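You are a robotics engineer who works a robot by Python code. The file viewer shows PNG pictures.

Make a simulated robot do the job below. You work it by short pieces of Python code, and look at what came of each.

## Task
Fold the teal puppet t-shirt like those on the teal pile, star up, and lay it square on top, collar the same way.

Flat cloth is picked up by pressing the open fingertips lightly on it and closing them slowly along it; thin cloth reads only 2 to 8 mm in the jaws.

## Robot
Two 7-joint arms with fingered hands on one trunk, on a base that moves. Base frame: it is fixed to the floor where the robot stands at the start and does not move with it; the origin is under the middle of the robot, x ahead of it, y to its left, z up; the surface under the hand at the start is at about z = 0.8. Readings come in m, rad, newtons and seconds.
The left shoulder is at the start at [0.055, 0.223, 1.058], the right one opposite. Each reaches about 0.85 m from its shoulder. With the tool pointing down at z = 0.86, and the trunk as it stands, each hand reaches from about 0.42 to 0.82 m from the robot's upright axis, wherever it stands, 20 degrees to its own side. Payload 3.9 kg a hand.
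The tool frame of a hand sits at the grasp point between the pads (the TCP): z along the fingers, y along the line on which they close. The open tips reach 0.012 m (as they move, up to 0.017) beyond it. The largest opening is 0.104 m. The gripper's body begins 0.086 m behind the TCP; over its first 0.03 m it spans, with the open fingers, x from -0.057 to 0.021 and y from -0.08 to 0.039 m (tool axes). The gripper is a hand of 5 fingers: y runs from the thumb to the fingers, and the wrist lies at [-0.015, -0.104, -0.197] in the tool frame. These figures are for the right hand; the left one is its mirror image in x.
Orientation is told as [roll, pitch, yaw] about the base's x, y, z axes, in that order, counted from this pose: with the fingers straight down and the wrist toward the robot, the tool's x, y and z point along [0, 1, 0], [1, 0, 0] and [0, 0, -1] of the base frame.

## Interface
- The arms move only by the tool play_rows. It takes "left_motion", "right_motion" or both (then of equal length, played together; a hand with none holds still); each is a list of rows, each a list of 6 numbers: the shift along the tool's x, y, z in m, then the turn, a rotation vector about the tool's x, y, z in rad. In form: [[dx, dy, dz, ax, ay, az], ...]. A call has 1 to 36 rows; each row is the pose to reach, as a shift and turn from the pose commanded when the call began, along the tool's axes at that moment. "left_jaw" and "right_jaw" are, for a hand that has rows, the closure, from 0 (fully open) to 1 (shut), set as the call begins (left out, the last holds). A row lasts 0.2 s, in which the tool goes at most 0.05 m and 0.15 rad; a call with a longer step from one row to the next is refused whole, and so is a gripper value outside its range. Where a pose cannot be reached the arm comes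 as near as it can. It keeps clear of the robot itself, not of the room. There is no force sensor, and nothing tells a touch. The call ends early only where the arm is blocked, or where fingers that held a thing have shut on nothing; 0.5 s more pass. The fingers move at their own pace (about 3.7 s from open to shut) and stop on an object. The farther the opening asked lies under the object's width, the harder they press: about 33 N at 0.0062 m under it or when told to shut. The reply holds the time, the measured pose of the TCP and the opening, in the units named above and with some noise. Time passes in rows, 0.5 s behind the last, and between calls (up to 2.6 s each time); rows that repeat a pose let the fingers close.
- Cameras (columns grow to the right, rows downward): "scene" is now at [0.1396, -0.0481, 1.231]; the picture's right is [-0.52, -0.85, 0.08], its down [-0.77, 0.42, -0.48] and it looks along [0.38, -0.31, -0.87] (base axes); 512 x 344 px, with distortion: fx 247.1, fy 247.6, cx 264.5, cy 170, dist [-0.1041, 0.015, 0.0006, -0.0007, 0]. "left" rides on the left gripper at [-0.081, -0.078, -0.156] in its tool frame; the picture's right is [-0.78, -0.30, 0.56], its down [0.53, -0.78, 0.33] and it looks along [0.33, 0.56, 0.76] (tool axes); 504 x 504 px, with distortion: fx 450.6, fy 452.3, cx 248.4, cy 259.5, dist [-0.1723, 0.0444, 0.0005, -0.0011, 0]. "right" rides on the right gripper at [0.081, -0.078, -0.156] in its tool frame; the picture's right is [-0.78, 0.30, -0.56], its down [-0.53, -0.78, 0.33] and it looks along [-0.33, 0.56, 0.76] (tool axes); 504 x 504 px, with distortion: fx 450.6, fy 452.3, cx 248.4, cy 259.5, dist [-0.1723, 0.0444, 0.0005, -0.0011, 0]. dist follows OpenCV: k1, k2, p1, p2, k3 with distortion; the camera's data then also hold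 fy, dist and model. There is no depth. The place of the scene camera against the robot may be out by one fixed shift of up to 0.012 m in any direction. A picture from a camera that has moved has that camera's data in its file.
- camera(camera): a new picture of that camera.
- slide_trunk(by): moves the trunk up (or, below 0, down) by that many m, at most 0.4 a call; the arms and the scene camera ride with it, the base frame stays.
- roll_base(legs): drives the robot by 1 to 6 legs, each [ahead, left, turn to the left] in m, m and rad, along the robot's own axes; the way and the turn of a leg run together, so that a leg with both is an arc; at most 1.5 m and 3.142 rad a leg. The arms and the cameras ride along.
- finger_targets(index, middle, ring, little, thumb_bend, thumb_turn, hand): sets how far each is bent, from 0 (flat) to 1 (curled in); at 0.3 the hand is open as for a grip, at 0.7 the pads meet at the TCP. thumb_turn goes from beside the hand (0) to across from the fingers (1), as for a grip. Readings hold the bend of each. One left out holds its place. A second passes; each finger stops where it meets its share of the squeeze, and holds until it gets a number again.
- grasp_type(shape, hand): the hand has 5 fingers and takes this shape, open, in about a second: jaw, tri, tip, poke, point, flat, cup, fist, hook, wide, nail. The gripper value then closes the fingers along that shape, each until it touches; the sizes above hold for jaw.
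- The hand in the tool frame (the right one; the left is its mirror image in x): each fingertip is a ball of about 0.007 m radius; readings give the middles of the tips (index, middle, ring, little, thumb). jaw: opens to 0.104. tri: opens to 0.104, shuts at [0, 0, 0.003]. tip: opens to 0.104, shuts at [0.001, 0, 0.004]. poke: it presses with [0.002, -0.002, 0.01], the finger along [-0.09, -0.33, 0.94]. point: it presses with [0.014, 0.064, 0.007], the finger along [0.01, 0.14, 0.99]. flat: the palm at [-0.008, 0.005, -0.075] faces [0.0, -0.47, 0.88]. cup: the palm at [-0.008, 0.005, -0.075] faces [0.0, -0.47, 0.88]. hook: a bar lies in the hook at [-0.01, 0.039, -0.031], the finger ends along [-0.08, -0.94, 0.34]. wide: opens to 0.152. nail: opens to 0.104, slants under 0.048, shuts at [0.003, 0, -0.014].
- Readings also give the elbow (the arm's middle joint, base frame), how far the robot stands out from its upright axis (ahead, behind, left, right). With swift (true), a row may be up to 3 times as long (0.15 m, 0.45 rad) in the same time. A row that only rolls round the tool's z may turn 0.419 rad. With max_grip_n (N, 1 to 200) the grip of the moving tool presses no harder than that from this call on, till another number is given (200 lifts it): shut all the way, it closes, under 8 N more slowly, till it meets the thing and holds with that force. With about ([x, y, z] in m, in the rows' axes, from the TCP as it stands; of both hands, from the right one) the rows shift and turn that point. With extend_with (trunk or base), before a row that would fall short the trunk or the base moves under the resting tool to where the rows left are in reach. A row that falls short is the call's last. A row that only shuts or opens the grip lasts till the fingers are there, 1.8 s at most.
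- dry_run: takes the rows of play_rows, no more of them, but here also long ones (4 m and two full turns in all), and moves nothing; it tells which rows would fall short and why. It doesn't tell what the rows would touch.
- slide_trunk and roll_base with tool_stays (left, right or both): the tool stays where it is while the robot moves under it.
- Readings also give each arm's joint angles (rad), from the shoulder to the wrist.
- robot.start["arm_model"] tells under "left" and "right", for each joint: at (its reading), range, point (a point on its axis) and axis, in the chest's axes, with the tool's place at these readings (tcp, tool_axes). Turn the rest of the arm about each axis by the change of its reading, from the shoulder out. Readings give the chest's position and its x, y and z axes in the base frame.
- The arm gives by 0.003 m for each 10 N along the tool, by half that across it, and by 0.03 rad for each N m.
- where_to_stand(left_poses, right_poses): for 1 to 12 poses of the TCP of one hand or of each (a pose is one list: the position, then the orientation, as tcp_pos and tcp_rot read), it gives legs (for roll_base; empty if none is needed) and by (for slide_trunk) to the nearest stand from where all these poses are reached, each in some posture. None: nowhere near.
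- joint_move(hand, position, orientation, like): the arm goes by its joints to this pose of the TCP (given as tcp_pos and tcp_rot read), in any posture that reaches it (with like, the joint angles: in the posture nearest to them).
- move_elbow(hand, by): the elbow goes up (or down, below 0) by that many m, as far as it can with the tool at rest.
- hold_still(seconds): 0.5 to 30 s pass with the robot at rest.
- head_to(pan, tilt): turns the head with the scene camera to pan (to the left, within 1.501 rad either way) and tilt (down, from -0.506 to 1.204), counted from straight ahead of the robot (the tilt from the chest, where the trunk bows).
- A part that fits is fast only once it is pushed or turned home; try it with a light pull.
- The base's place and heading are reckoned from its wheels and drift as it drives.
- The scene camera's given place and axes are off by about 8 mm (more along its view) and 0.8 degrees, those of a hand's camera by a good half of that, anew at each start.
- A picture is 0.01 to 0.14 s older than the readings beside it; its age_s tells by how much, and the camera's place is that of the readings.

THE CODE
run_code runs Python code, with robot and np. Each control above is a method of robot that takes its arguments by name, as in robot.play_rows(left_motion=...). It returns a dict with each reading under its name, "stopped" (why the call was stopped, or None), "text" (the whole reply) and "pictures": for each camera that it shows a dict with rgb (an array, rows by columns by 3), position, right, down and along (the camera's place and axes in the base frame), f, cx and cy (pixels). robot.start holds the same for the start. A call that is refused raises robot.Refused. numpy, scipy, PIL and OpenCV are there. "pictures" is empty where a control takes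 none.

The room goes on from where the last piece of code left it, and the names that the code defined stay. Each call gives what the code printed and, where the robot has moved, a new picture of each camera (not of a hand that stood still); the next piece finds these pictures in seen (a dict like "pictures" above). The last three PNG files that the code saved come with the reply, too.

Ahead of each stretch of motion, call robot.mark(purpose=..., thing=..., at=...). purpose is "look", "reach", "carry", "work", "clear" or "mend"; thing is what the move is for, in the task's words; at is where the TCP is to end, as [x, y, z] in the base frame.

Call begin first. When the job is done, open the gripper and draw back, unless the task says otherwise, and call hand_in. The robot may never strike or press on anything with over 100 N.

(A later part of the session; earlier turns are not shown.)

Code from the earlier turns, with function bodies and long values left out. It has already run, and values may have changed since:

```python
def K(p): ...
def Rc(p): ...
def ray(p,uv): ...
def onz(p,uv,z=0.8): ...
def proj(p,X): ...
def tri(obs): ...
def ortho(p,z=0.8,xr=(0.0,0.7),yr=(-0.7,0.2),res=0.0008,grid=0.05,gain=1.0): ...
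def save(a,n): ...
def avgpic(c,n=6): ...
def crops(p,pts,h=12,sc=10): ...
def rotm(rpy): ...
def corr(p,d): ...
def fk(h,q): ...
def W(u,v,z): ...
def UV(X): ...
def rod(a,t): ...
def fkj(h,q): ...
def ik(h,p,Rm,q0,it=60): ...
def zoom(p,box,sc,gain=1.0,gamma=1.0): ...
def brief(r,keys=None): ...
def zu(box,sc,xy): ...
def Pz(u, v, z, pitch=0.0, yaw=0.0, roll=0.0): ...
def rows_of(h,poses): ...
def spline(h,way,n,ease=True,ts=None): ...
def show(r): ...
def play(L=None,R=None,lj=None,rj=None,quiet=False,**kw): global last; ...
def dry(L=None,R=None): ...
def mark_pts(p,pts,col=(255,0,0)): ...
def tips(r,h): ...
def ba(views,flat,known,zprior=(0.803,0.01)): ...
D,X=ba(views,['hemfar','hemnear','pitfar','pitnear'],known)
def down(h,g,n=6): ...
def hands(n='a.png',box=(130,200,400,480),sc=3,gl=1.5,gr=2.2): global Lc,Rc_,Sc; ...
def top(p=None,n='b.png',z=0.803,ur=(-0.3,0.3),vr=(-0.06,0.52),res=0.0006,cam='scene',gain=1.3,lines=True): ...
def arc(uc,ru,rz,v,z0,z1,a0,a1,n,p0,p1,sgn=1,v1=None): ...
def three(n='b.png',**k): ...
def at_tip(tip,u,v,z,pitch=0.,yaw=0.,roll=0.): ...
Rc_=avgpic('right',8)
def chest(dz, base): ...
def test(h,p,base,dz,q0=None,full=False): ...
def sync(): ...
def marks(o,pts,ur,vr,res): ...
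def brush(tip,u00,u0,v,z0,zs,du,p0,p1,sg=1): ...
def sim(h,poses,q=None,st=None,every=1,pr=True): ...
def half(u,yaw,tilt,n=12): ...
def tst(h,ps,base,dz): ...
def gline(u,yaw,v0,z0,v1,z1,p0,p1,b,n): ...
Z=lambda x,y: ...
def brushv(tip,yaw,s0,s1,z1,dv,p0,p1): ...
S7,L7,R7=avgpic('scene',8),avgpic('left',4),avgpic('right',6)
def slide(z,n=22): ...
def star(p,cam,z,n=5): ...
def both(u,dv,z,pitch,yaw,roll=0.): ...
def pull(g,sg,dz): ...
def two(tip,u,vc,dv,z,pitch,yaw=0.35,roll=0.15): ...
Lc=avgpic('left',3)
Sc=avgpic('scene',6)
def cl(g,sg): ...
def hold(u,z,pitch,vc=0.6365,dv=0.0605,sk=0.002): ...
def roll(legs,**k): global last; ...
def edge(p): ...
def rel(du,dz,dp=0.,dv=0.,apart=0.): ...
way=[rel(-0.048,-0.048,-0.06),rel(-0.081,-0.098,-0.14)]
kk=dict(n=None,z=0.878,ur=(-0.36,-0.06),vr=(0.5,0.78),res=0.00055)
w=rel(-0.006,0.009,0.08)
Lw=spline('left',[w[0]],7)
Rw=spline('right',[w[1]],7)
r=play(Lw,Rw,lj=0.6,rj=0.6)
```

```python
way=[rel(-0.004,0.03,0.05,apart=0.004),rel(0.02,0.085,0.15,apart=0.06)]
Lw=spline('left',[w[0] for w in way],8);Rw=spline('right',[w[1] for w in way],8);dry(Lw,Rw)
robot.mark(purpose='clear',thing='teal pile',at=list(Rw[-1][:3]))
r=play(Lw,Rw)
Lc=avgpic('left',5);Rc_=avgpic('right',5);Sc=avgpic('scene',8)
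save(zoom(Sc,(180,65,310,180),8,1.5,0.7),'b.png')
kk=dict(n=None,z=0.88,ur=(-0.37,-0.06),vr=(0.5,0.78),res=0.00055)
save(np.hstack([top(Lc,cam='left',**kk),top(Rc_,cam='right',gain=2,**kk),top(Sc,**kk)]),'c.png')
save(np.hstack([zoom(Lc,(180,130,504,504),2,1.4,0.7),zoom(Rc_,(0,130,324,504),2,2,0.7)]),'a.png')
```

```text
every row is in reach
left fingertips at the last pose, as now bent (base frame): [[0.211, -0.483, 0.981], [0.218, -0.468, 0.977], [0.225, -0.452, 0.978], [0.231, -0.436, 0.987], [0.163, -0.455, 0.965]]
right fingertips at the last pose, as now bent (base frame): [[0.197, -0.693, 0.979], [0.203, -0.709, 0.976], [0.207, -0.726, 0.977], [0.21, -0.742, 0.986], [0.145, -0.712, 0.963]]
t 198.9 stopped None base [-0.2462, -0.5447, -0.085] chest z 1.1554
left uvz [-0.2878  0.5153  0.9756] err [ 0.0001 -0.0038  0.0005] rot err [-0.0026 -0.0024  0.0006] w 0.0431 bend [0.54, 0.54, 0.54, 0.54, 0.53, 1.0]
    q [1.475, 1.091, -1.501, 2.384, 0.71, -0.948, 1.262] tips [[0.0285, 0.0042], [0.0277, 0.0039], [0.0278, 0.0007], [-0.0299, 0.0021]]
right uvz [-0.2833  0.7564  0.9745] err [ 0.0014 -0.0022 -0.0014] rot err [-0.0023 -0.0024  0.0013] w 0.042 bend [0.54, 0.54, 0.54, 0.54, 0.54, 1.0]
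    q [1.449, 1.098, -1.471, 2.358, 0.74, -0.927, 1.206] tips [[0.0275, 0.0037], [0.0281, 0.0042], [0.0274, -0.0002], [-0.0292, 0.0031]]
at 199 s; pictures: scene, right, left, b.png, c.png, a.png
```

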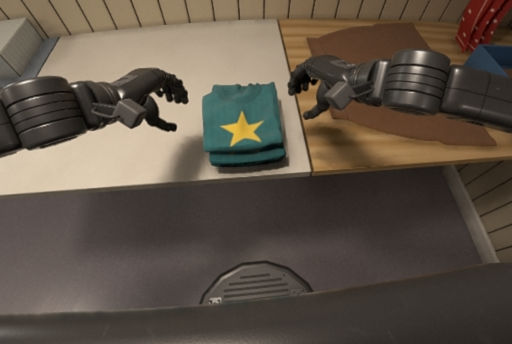

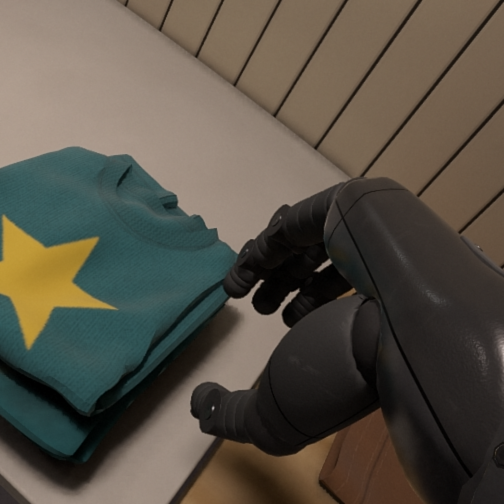

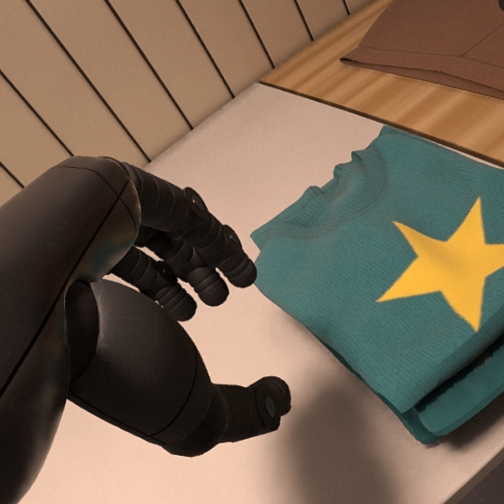

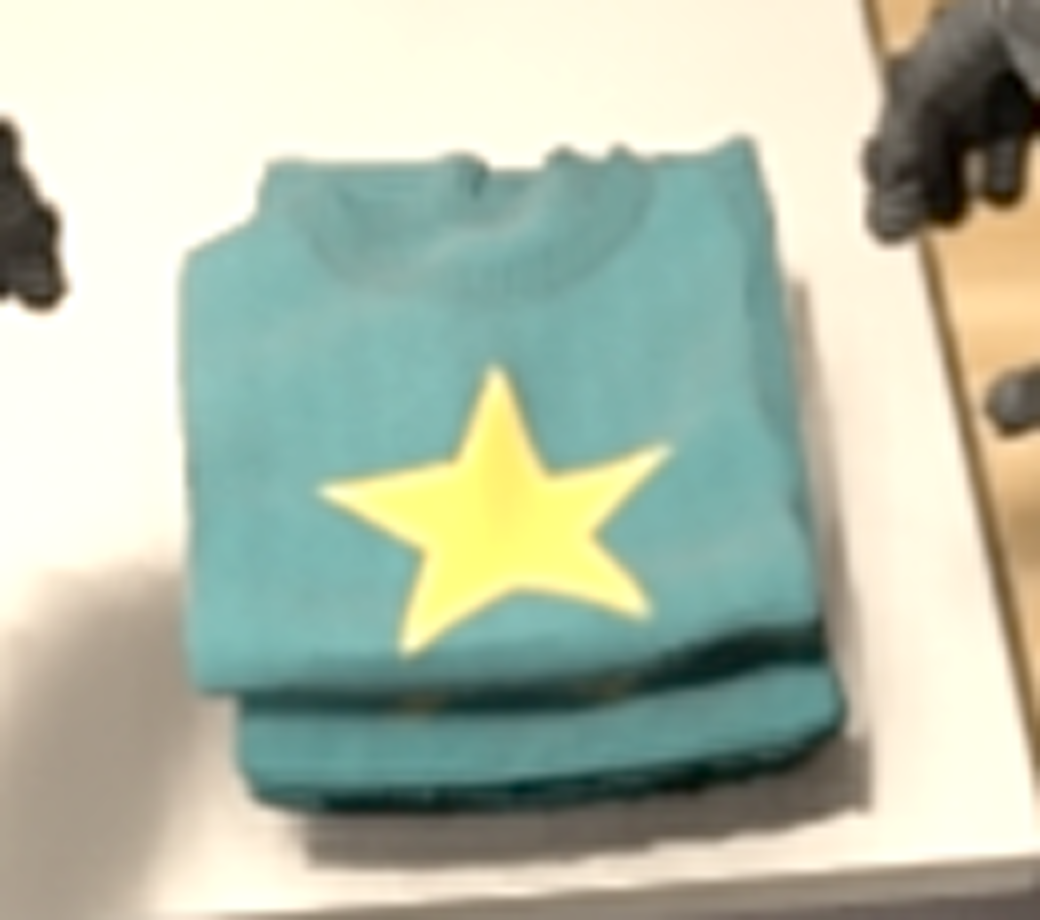

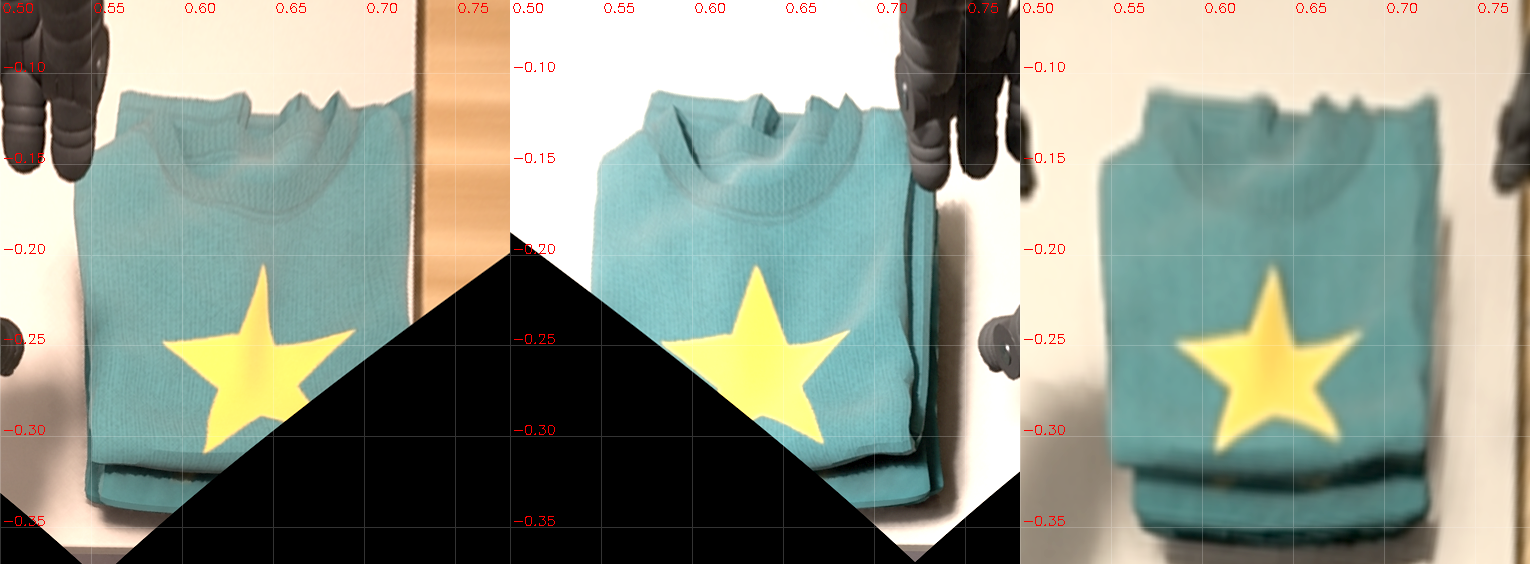

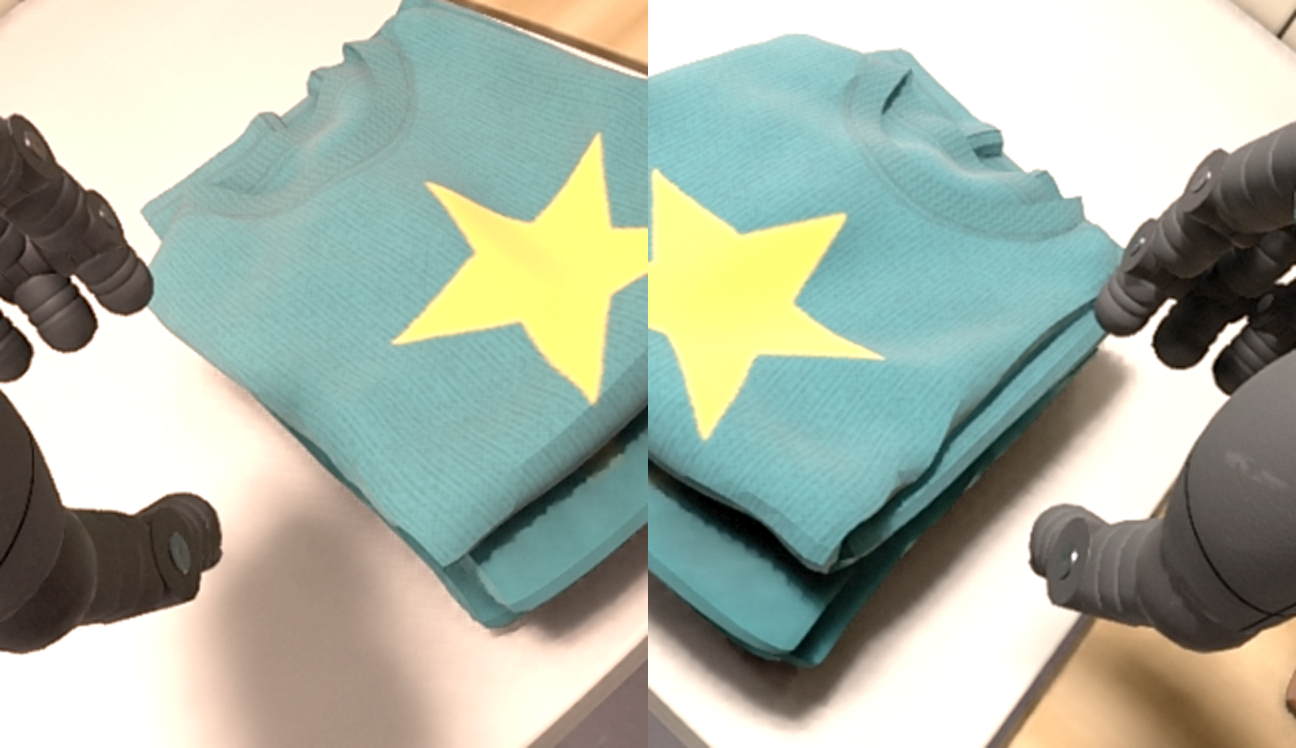

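```python
sc_,lc_,rc_=corr(Sc,D['scene']),corr(Lc,D['left']),corr(Rc_,D['right'])
fs=lambda *a:(sc_,zu((180,65),8,a));fl=lambda *a:(lc_,zu((180,130),2,a));fr=lambda *a:(rc_,zu((0,130),2,a))
F=dict(stT=[fs(495,360),fl(425,181),fr(199,213)],stL=[fs(316,491),fl(391,345),fr(5,168)],stR=[fs(673,444),fl(599,131),fr(237,358)],stBL=[fs(405,658),fl(594,406)],stBR=[fs(654,617),fr(57,441)],
foldL=[fs(192,688),fl(440,568)],foldR=[fs(822,620),fr(180,572)],shL=[fs(185,258),fr(147,35)],hemL=[fs(268,160),fl(141,210),fr(252,50)],colR=[fs(622,147),fl(345,42),fr(432,197)],hemR=[fs(750,135),fl(407,-4)],pileL=[fs(245,775),fl(505,610)],pileR=[fs(845,715),fr(160,650)])
for n,o in F.items():
    Xp,e=tri(o);print(n,UV(Xp)[0],np.round(e,4))
print([x for x in star(Sc,'scene',0.885) if abs(x[0][1]-0.64)<0.05])
# the bare pile, moved by its measured shift, against the stack now
kk=dict(n=None,ur=(-0.37,-0.06),vr=(0.5,0.78),res=0.0005,gain=1.5)
a=top(S7,z=0.856,**dict(kk,ur=(-0.3615,-0.0515)));b=top(Sc,z=0.856,**kk);c=top(Sc,z=0.88,**kk)
n_=min(len(a),len(b));save(np.hstack([a[:n_],b[:n_],c[:n_]]),'a.png')
```

```text
stT [-0.2131  0.6396  0.8893] [0.0006 0.0003 0.0003]
stL [-0.2525  0.5863  0.8853] [0.0013 0.0007 0.0007]
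stR [-0.2478  0.6887  0.8884] [0.0011 0.0006 0.0006]
stBL [-0.3131  0.6086  0.886 ] [0.0007 0.0007]
stBR [-0.3082  0.6759  0.8886] [0.0006 0.0006]
foldL [-0.3125  0.5498  0.8783] [0. 0.]
foldR [-0.3065  0.7231  0.8781] [0.0004 0.0004]
shL [-0.142   0.5433  0.8718] [0.0005 0.0005]
hemL [-0.0965  0.5693  0.8682] [0.0003 0.0005 0.0008]
colR [-0.1138  0.6852  0.8812] [0.0017 0.0013 0.0004]
hemR [-0.1032  0.7298  0.8722] [0.0005 0.0005]
pileL [-0.3208  0.5586  0.8452] [0.0002 0.0002]
pileR [-0.3129  0.7313  0.8394] [0.0015 0.0015]
[(array([-0.2684,  0.6355]), np.float64(0.03573605775963047), np.float64(0.04274402312719733), np.int32(369))]
at 199 s; pictures: a.png
```

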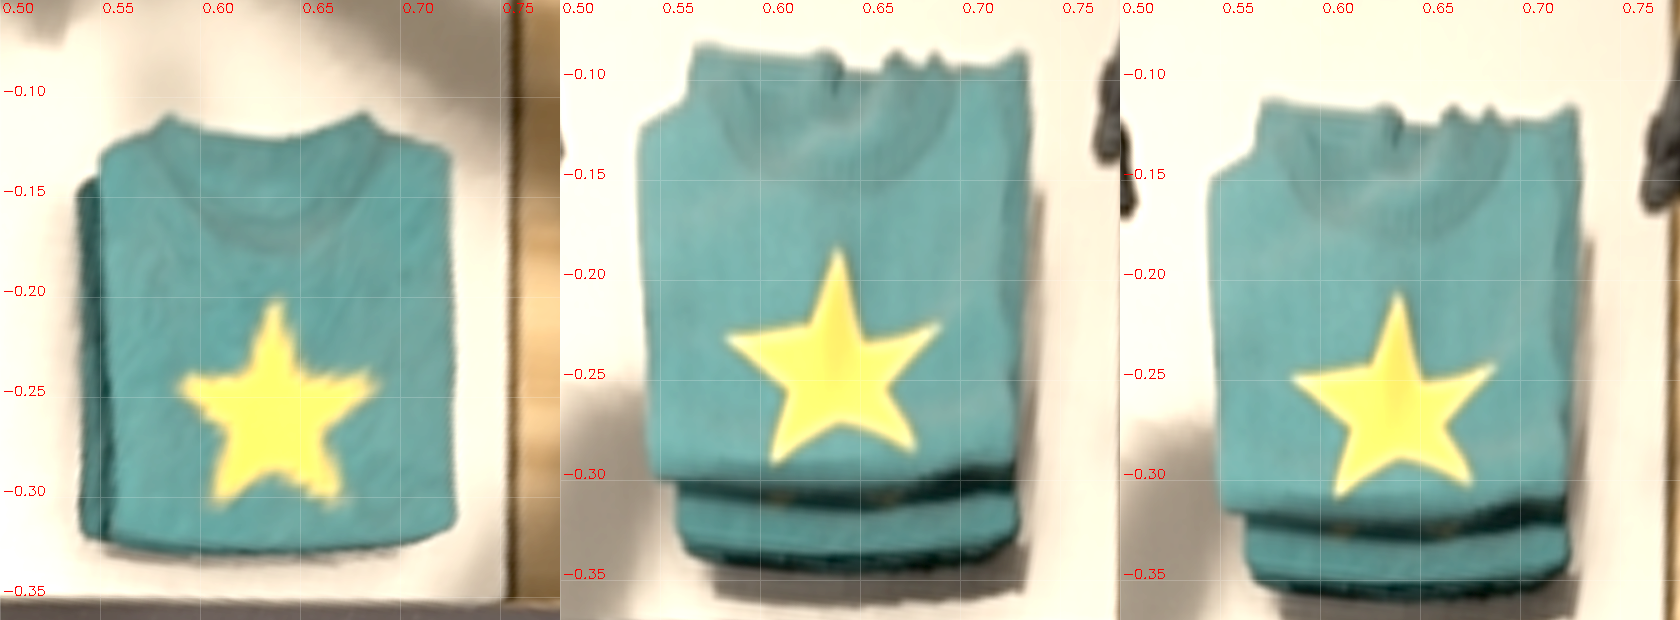

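```python
from PIL import Image
ims=[]
for c in ["scene","left","right"]:
    r=robot.camera(camera=c)
    p=r["pictures"][c]
    im=Image.fromarray(p["rgb"].astype(np.uint8))
    im=im.resize((im.width*2,im.height*2),Image.LANCZOS)
    im.save(f"final_{c}.png")
print(r["text"][:1500])
```

```text
taken
at 199 s; pictures: final_scene.png, final_left.png, final_right.png
```

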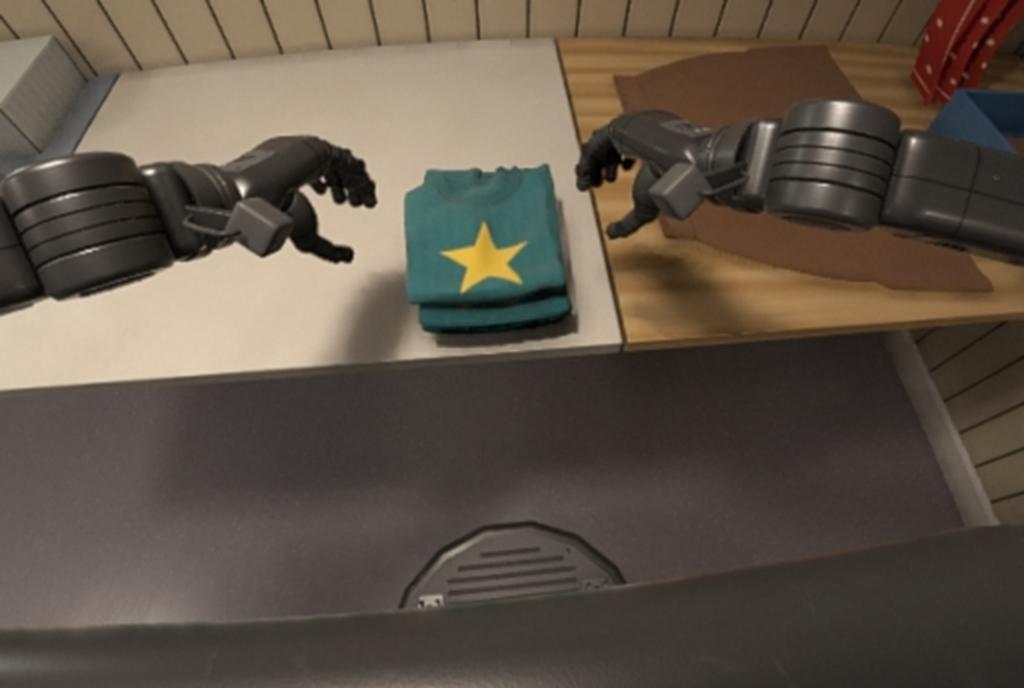

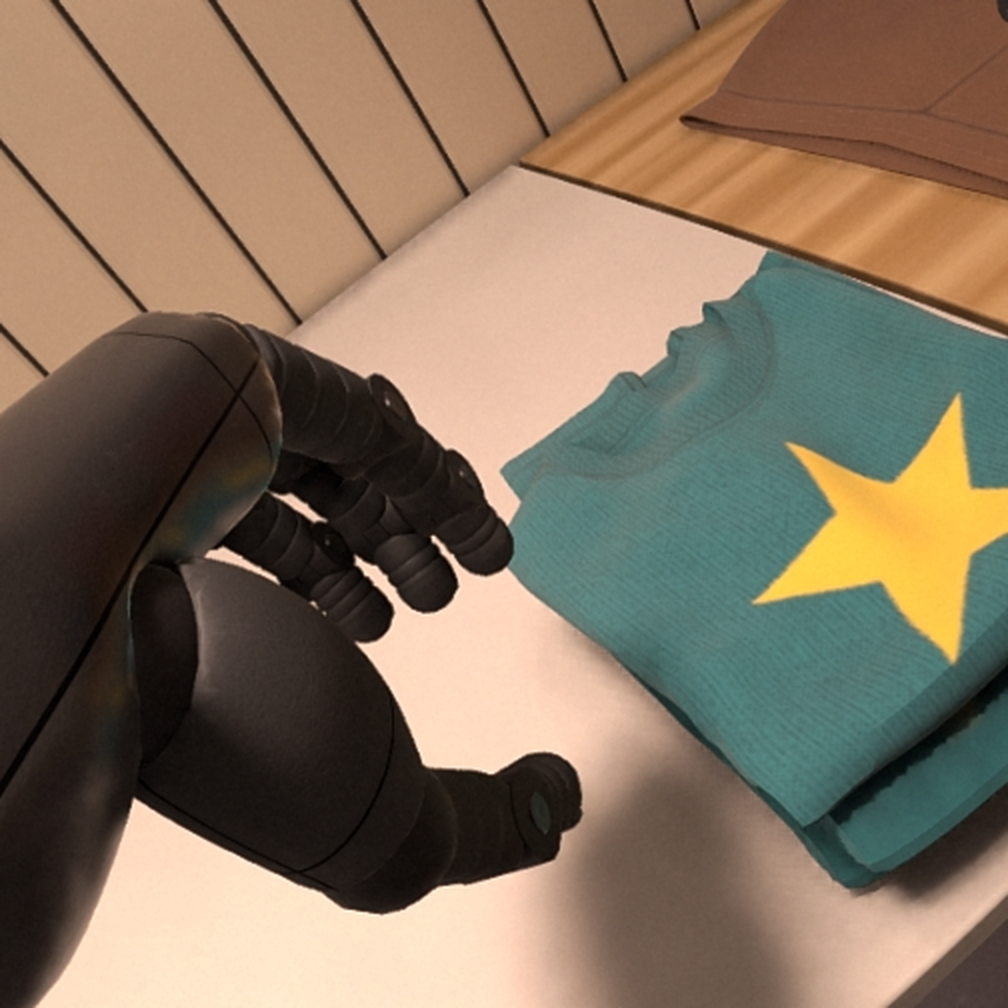

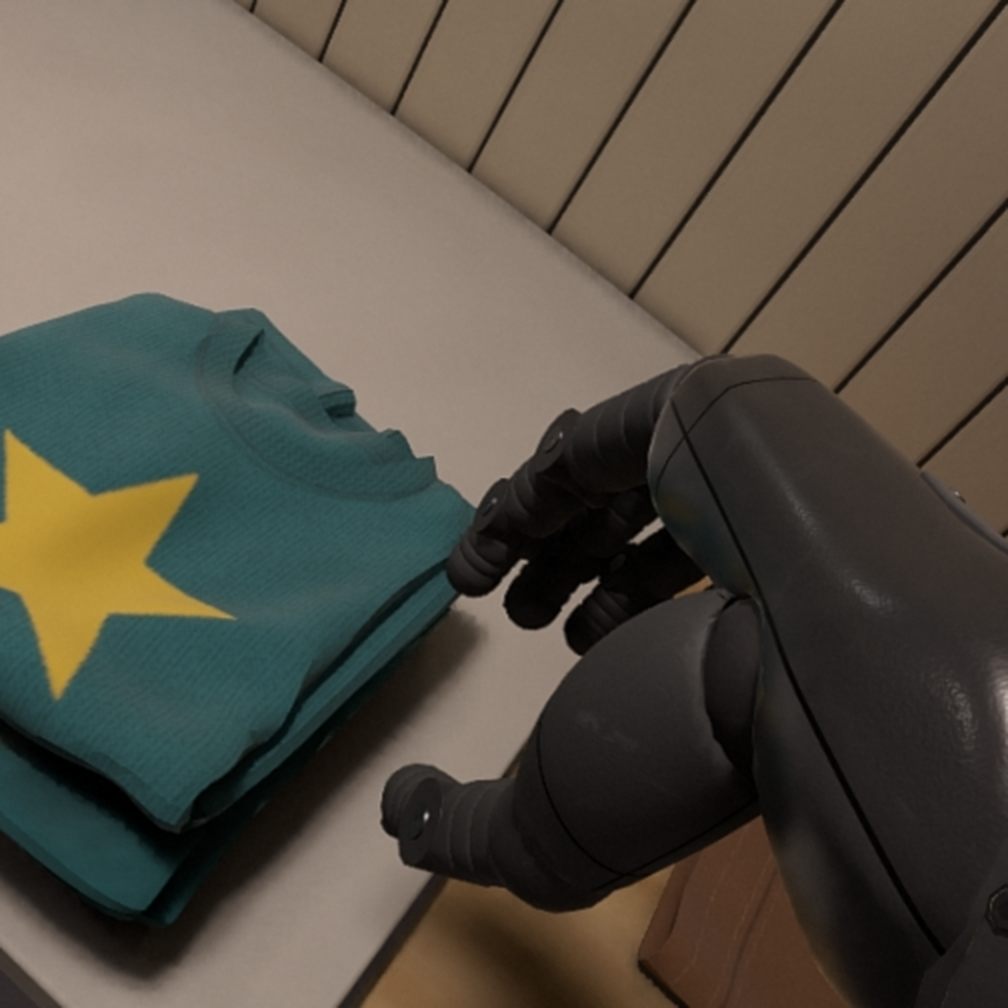

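Request:
hand_in()

```text
Handed in.
```

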